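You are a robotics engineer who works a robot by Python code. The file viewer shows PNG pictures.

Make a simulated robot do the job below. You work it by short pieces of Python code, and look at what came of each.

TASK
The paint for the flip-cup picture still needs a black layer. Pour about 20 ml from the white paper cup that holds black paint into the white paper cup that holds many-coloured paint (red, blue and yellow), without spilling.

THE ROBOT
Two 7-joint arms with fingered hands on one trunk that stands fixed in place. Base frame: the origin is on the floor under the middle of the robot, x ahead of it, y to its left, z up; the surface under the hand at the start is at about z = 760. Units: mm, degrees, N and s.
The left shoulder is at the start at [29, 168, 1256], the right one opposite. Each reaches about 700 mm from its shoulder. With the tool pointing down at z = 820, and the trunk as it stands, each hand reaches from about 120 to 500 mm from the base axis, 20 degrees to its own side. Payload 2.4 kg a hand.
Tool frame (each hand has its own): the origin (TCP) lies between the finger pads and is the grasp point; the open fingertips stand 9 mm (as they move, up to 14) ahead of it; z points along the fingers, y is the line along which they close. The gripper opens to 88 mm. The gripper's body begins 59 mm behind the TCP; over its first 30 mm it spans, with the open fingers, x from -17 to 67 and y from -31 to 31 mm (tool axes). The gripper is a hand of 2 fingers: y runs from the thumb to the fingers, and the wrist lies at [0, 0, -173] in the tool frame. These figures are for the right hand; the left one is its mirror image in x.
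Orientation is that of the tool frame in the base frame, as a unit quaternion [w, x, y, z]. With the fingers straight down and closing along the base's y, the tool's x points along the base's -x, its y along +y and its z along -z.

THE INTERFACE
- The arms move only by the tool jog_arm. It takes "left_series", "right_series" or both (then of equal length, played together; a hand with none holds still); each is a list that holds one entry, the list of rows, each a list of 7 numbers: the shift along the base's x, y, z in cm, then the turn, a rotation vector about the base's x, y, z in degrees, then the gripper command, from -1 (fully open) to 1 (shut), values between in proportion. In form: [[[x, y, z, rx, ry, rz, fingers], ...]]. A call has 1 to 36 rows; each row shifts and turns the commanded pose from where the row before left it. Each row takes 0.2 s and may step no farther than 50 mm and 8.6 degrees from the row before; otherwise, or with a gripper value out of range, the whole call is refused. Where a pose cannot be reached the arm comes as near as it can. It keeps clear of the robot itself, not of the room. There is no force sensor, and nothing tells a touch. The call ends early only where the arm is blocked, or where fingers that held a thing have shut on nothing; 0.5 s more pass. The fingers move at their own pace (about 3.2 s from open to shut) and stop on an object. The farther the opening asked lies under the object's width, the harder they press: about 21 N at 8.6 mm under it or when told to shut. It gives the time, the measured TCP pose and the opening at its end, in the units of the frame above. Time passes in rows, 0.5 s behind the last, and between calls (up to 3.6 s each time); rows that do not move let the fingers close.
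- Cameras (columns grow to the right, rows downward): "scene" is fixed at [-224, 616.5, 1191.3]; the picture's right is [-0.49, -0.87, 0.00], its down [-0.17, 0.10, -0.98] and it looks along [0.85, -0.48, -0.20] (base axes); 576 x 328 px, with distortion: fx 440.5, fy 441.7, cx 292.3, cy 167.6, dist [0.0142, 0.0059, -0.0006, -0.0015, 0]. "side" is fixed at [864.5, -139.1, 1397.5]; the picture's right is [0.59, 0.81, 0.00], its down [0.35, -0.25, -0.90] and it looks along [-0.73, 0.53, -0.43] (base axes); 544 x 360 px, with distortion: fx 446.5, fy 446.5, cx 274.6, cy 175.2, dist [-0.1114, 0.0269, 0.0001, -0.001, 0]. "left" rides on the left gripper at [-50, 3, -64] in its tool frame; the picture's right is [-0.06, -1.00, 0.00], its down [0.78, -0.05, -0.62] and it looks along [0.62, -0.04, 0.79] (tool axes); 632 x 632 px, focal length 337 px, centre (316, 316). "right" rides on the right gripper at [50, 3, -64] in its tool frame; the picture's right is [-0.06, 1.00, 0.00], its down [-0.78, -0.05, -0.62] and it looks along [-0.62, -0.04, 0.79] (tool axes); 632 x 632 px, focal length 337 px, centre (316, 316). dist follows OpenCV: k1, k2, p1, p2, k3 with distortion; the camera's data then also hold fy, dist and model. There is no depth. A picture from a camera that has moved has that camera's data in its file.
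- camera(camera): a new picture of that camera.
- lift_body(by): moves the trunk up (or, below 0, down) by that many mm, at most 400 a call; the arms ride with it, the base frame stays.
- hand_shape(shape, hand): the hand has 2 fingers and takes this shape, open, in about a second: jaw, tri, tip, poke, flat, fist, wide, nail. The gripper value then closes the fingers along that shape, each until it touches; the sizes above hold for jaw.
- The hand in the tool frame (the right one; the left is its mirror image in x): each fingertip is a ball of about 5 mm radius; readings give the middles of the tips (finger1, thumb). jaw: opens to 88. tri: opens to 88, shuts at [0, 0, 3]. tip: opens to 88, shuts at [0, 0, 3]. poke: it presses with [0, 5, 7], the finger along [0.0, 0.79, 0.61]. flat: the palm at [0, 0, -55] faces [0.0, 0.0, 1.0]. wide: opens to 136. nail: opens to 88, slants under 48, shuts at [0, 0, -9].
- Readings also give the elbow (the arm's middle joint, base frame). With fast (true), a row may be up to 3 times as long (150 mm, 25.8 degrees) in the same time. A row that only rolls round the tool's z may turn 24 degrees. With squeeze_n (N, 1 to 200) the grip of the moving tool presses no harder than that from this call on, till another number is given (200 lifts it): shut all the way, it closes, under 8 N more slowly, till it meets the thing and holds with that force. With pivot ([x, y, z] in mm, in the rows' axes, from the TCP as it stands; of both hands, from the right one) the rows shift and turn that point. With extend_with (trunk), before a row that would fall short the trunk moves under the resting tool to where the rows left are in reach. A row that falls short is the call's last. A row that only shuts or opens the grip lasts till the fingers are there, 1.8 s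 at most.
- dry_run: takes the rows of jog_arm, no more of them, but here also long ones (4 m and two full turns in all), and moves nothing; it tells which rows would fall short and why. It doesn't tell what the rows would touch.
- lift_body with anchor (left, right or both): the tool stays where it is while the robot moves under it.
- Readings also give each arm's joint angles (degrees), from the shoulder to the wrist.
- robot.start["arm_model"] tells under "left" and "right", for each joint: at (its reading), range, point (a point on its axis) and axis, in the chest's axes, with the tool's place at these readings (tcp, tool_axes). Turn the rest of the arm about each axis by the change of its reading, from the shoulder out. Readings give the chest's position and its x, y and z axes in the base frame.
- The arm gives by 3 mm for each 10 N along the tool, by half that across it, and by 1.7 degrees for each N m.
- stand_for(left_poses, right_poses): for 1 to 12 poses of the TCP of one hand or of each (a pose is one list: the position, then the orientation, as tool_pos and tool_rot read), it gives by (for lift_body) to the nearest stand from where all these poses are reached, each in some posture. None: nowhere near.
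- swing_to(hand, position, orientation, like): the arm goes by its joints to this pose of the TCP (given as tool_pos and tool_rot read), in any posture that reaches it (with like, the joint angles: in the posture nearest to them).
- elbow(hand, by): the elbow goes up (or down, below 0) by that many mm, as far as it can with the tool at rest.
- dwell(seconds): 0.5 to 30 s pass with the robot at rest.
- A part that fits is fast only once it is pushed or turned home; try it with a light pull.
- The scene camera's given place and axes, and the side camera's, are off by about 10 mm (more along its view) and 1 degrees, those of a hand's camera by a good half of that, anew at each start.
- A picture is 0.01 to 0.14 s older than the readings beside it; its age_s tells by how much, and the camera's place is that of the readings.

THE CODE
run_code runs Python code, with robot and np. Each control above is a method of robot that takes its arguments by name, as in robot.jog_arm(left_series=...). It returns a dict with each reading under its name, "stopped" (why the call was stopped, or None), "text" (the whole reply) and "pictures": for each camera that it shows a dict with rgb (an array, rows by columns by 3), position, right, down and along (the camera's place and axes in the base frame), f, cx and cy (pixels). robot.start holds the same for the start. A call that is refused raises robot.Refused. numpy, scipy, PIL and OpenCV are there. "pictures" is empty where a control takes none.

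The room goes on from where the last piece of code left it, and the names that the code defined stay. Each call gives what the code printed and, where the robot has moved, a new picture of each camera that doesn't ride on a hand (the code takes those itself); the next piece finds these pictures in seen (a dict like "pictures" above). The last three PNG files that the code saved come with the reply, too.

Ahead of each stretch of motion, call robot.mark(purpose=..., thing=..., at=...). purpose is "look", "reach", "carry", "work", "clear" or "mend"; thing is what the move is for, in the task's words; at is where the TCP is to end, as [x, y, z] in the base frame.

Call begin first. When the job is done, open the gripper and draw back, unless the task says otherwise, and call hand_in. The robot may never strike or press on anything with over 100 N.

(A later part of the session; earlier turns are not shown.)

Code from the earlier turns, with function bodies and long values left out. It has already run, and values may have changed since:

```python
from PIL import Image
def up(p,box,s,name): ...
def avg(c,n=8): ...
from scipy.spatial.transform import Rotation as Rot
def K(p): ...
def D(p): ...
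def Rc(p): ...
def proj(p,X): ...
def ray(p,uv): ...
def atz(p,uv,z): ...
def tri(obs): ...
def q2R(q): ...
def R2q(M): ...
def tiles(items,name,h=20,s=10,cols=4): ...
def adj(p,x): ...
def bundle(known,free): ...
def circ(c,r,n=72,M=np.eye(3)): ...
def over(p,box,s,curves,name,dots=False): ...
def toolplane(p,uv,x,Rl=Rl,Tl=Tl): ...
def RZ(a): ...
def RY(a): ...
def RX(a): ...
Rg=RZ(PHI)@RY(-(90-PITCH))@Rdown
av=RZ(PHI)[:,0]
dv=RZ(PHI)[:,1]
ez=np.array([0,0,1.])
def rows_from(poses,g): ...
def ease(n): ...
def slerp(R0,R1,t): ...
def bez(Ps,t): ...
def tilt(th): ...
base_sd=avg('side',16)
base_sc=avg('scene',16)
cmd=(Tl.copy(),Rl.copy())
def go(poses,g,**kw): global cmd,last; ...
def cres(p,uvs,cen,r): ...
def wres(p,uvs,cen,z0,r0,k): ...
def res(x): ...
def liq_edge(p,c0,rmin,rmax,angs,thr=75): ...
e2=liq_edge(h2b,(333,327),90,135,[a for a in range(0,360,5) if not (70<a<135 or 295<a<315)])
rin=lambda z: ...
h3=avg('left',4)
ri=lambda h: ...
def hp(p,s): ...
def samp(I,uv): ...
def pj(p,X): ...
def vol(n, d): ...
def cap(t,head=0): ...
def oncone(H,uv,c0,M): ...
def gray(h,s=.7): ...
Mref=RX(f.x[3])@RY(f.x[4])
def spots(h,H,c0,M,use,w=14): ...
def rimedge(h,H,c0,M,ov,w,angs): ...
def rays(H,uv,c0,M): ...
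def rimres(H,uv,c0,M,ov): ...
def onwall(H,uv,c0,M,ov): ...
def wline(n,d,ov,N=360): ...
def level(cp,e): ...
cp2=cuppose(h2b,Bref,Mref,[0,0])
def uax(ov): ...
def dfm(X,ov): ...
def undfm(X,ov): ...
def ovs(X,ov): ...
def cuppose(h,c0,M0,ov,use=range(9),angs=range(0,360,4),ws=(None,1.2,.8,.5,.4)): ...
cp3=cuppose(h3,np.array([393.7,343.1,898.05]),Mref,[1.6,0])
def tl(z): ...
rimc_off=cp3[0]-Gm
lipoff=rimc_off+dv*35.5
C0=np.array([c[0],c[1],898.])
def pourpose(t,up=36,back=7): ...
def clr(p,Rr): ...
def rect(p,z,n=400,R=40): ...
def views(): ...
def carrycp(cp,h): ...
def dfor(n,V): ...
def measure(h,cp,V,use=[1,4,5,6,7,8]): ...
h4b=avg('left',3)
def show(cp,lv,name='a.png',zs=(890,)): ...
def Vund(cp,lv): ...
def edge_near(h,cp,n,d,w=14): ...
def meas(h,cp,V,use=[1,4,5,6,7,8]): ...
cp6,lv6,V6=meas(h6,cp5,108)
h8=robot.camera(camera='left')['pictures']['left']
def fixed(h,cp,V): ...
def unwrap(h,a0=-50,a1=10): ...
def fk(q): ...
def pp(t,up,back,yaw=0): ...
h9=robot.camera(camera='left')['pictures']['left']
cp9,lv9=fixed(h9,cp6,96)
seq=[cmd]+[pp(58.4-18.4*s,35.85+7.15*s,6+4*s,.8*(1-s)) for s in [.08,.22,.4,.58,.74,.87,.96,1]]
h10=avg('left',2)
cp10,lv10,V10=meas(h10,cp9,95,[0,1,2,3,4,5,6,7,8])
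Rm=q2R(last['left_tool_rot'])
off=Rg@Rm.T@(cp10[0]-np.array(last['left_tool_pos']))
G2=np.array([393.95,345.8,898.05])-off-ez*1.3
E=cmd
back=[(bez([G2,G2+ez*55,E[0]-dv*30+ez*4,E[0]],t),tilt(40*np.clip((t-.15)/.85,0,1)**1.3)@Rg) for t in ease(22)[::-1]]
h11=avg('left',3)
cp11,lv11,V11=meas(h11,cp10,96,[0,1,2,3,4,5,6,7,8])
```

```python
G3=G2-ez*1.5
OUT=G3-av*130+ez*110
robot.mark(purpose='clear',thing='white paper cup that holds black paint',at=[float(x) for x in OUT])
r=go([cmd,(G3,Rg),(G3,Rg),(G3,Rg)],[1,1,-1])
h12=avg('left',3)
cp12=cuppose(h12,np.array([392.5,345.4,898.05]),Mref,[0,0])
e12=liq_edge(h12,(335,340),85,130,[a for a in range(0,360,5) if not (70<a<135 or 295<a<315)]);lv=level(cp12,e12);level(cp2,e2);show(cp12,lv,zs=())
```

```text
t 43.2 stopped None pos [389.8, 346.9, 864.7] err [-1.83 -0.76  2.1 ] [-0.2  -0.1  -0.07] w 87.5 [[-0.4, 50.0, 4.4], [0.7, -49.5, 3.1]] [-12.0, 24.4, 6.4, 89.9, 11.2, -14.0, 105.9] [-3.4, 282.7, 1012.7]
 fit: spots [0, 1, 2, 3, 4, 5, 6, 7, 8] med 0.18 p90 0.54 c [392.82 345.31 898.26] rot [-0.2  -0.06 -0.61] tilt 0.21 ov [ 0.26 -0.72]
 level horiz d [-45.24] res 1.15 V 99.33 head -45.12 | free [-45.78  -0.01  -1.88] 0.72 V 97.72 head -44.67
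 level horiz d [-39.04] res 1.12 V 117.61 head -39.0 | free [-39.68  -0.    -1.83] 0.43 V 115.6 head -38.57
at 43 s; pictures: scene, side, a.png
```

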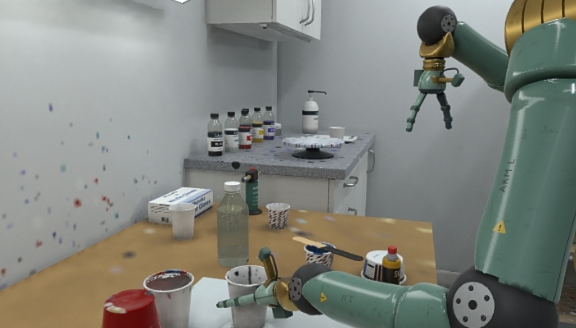

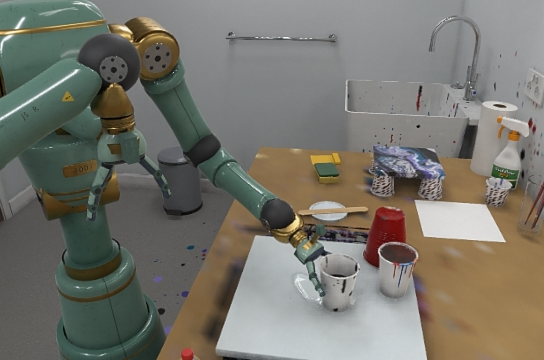

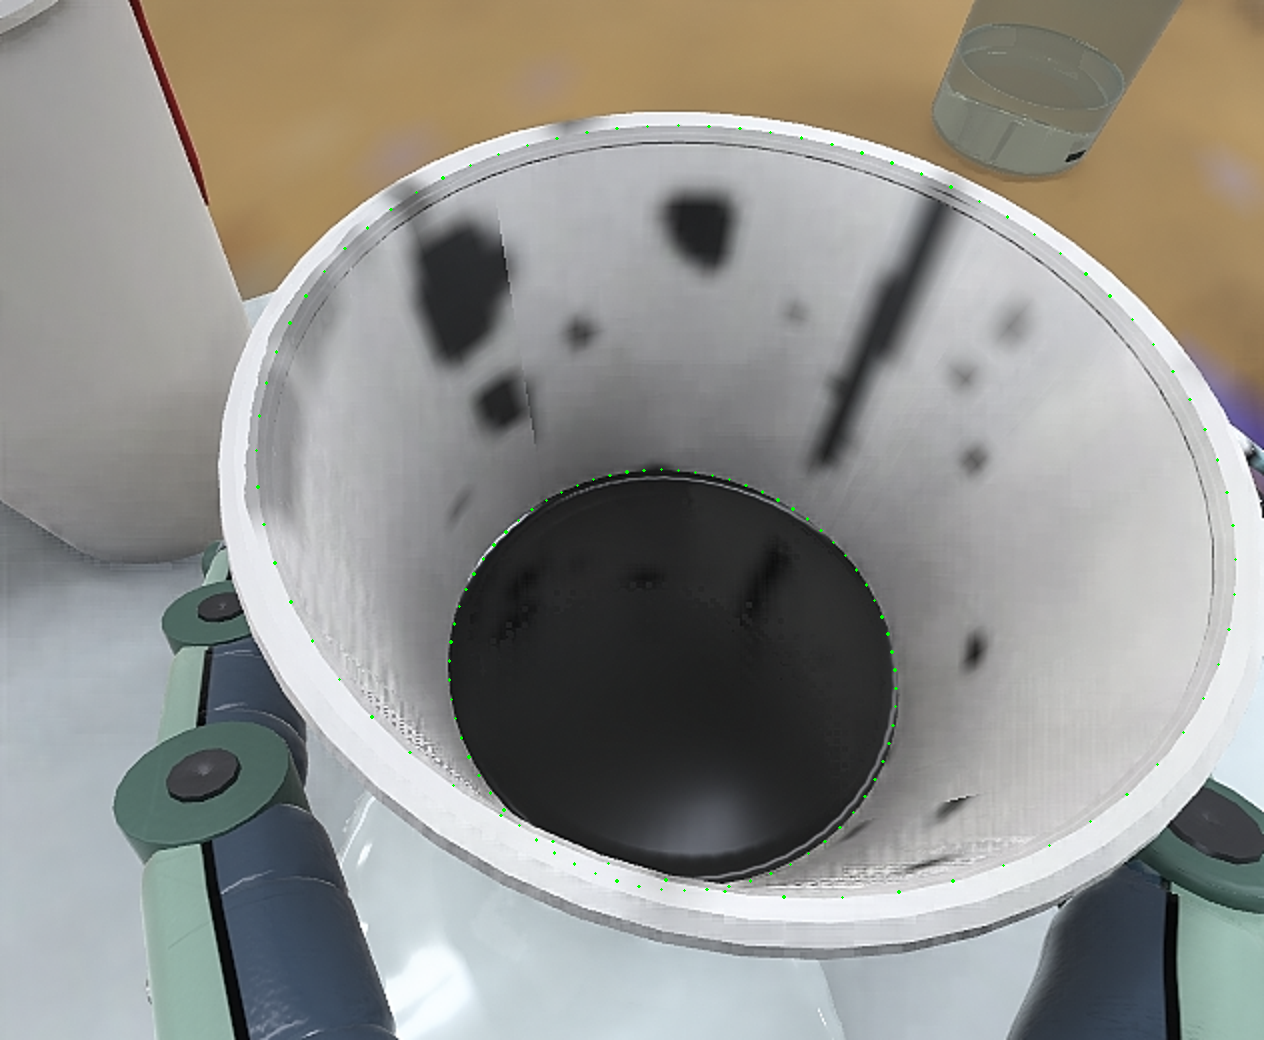

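```python
robot.mark(purpose='clear',thing='white paper cup that holds black paint',at=[float(x) for x in OUT])
r=go([(bez([G3,G3-av*95+ez*8,OUT],t),Rg) for t in ease(11)],-1)
h13=avg('left',2);Image.fromarray(h13['rgb']).resize((1264,1264),Image.BICUBIC).save('a.png')
e_sd=avg('side',6);e_sc=avg('scene',6)
def cr(p,box,s): im=Image.fromarray(p['rgb']).crop(box);return np.array(im.resize((im.width*s,im.height*s),Image.BICUBIC))
Image.fromarray(np.hstack([cr(p,(280,195,445,335),5) for p in (base_sd,e_sd)])).save('b.png')
Image.fromarray(np.vstack([cr(p,(90,248,290,328),7) for p in (base_sc,e_sc)])).save('c.png')
```

```text
t 45.8 stopped None pos [263.7, 324.3, 974.2] err [ 0.09 -0.79  1.6 ] [ 0.12 -0.07 -0.14] w 88.0 [[-0.4, 50.0, 4.4], [0.7, -49.5, 3.1]] [-47.0, 21.0, 24.0, 133.4, 13.7, -25.4, 109.5] [-142.3, 274.1, 1075.7]
at 46 s; pictures: scene, side, a.png, b.png, c.png
```

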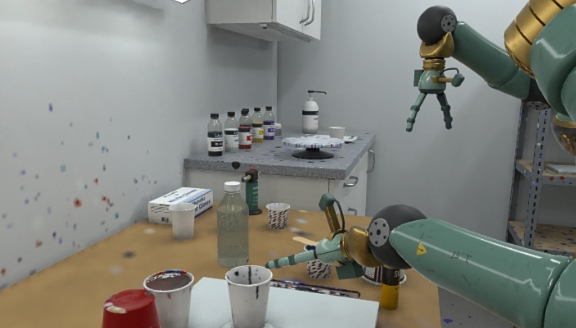

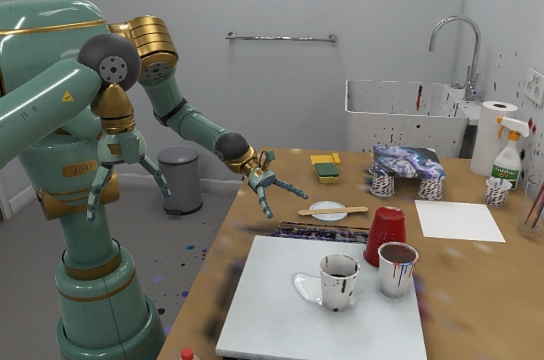

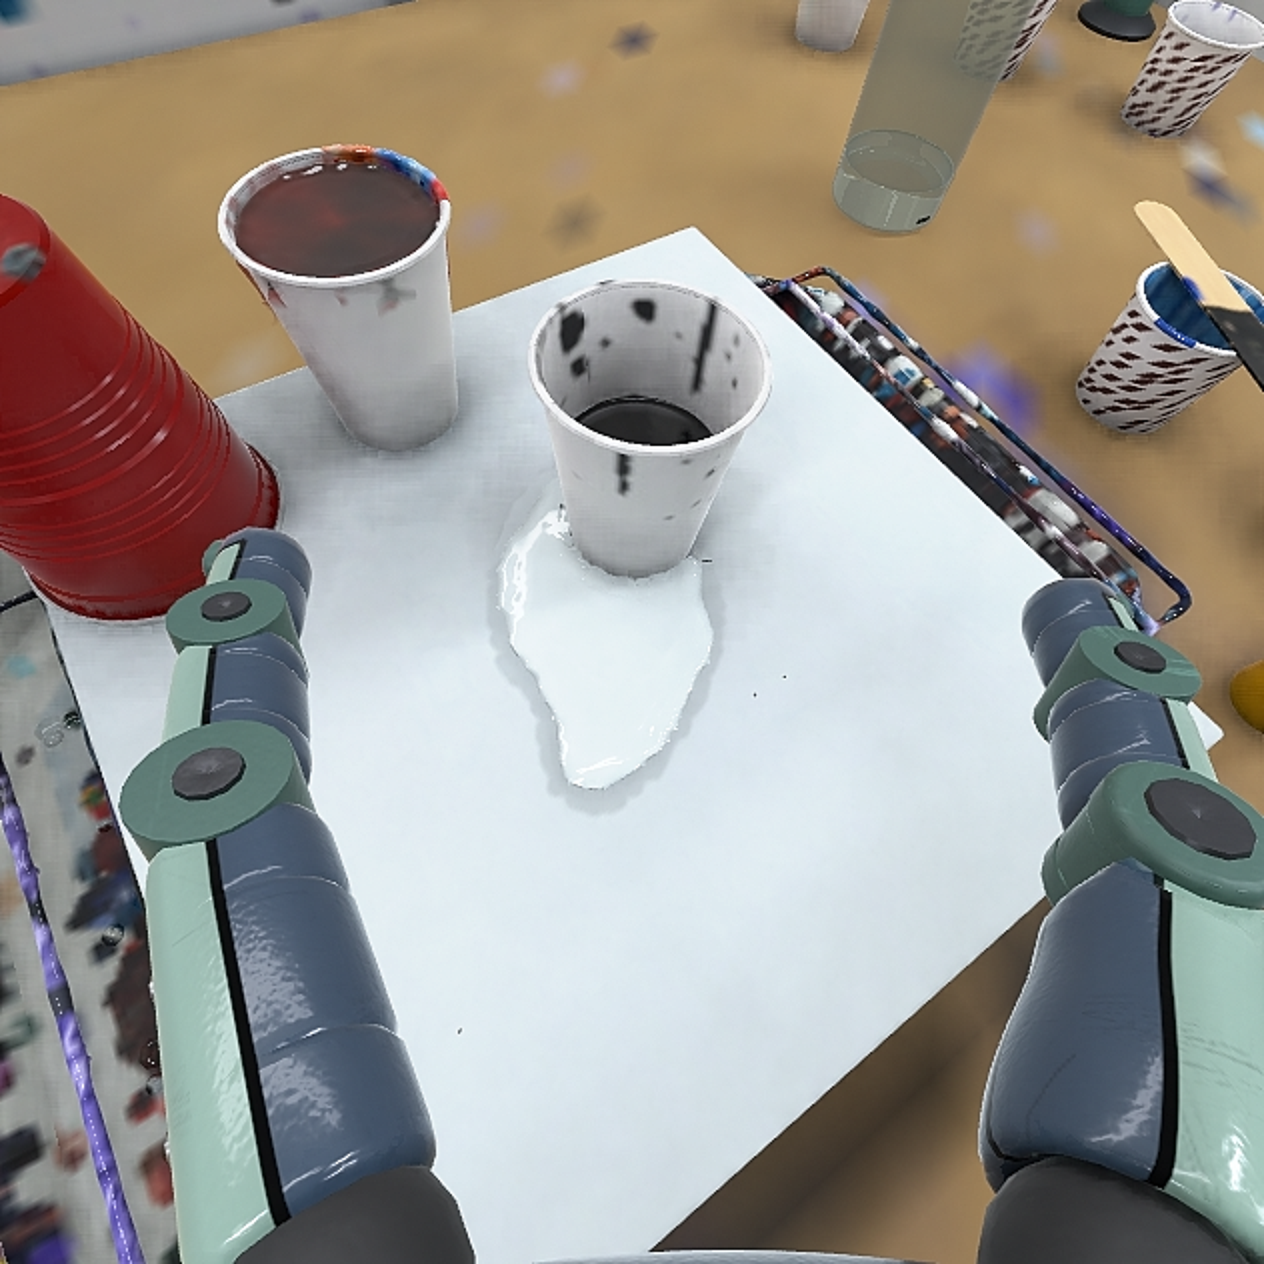

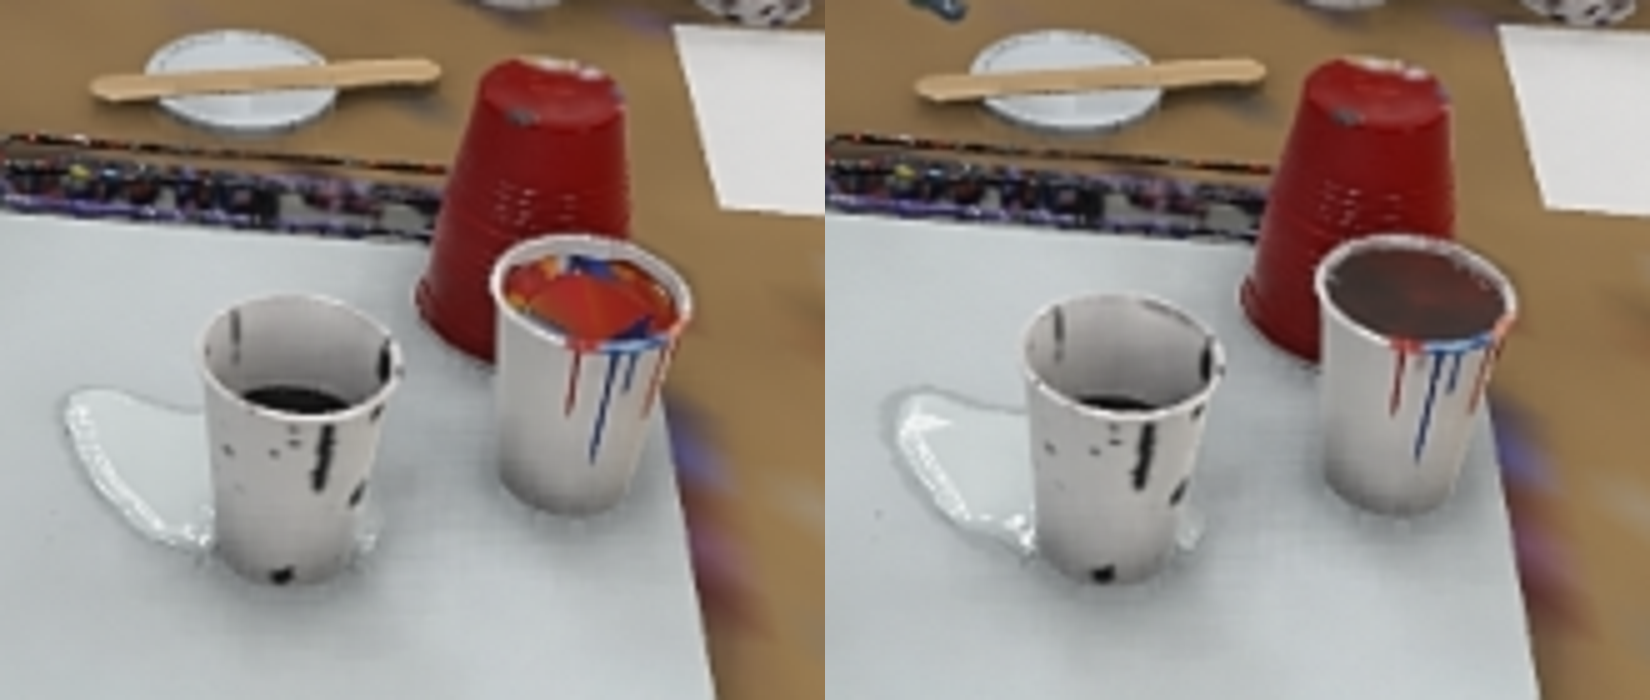

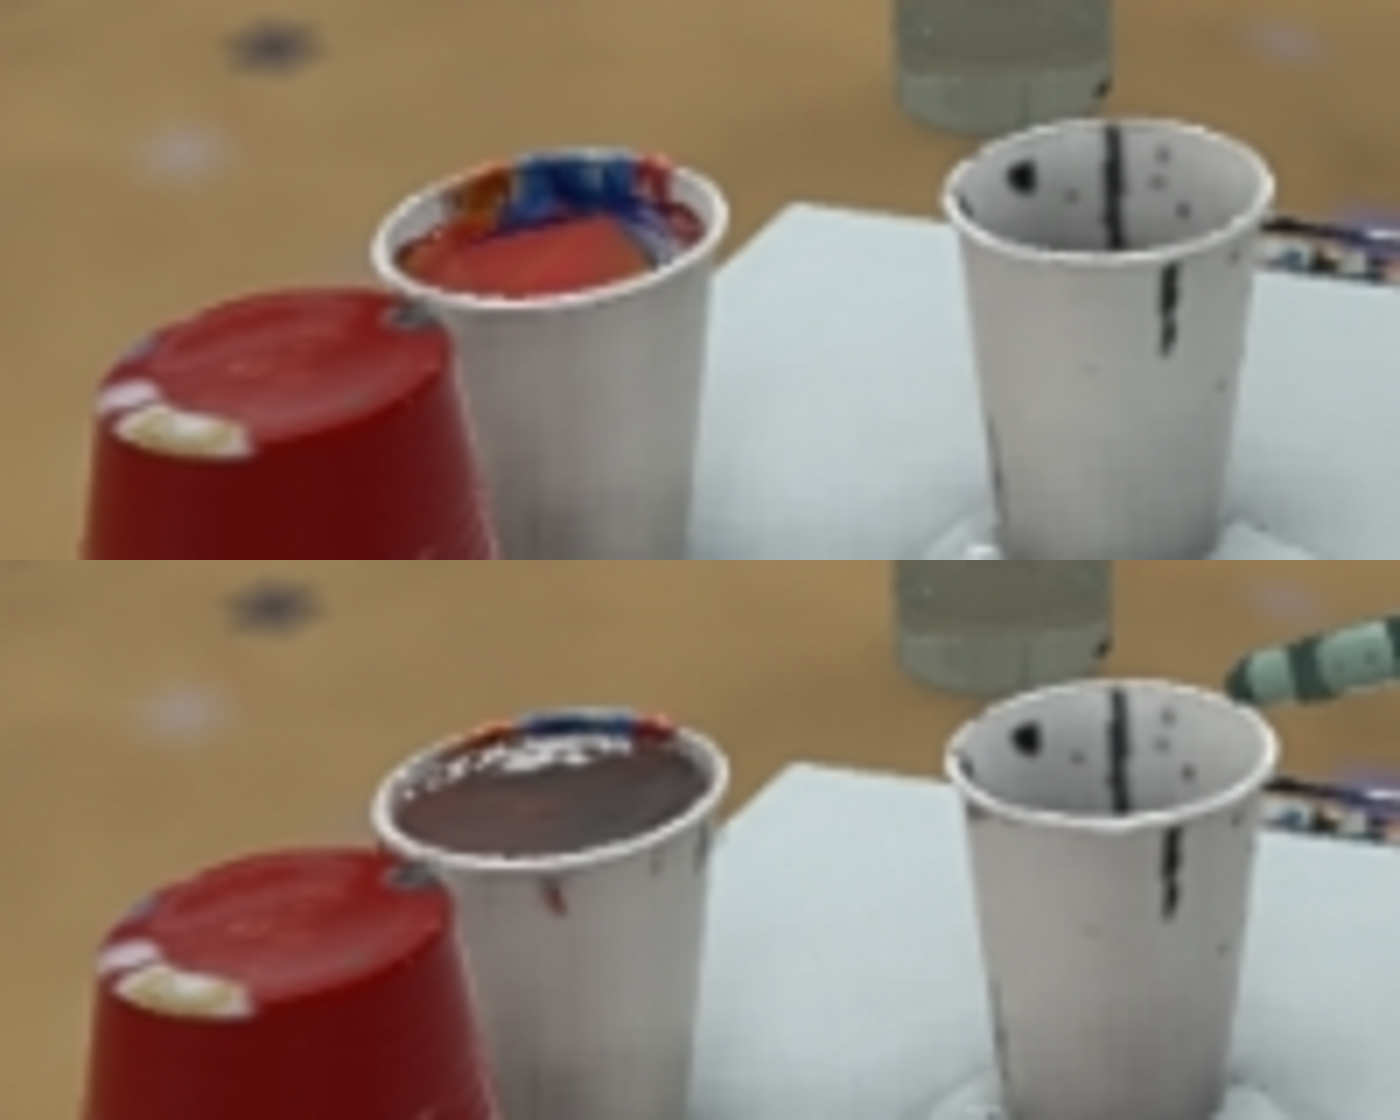

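Request:
hand_in()

```text
Handed in.
```

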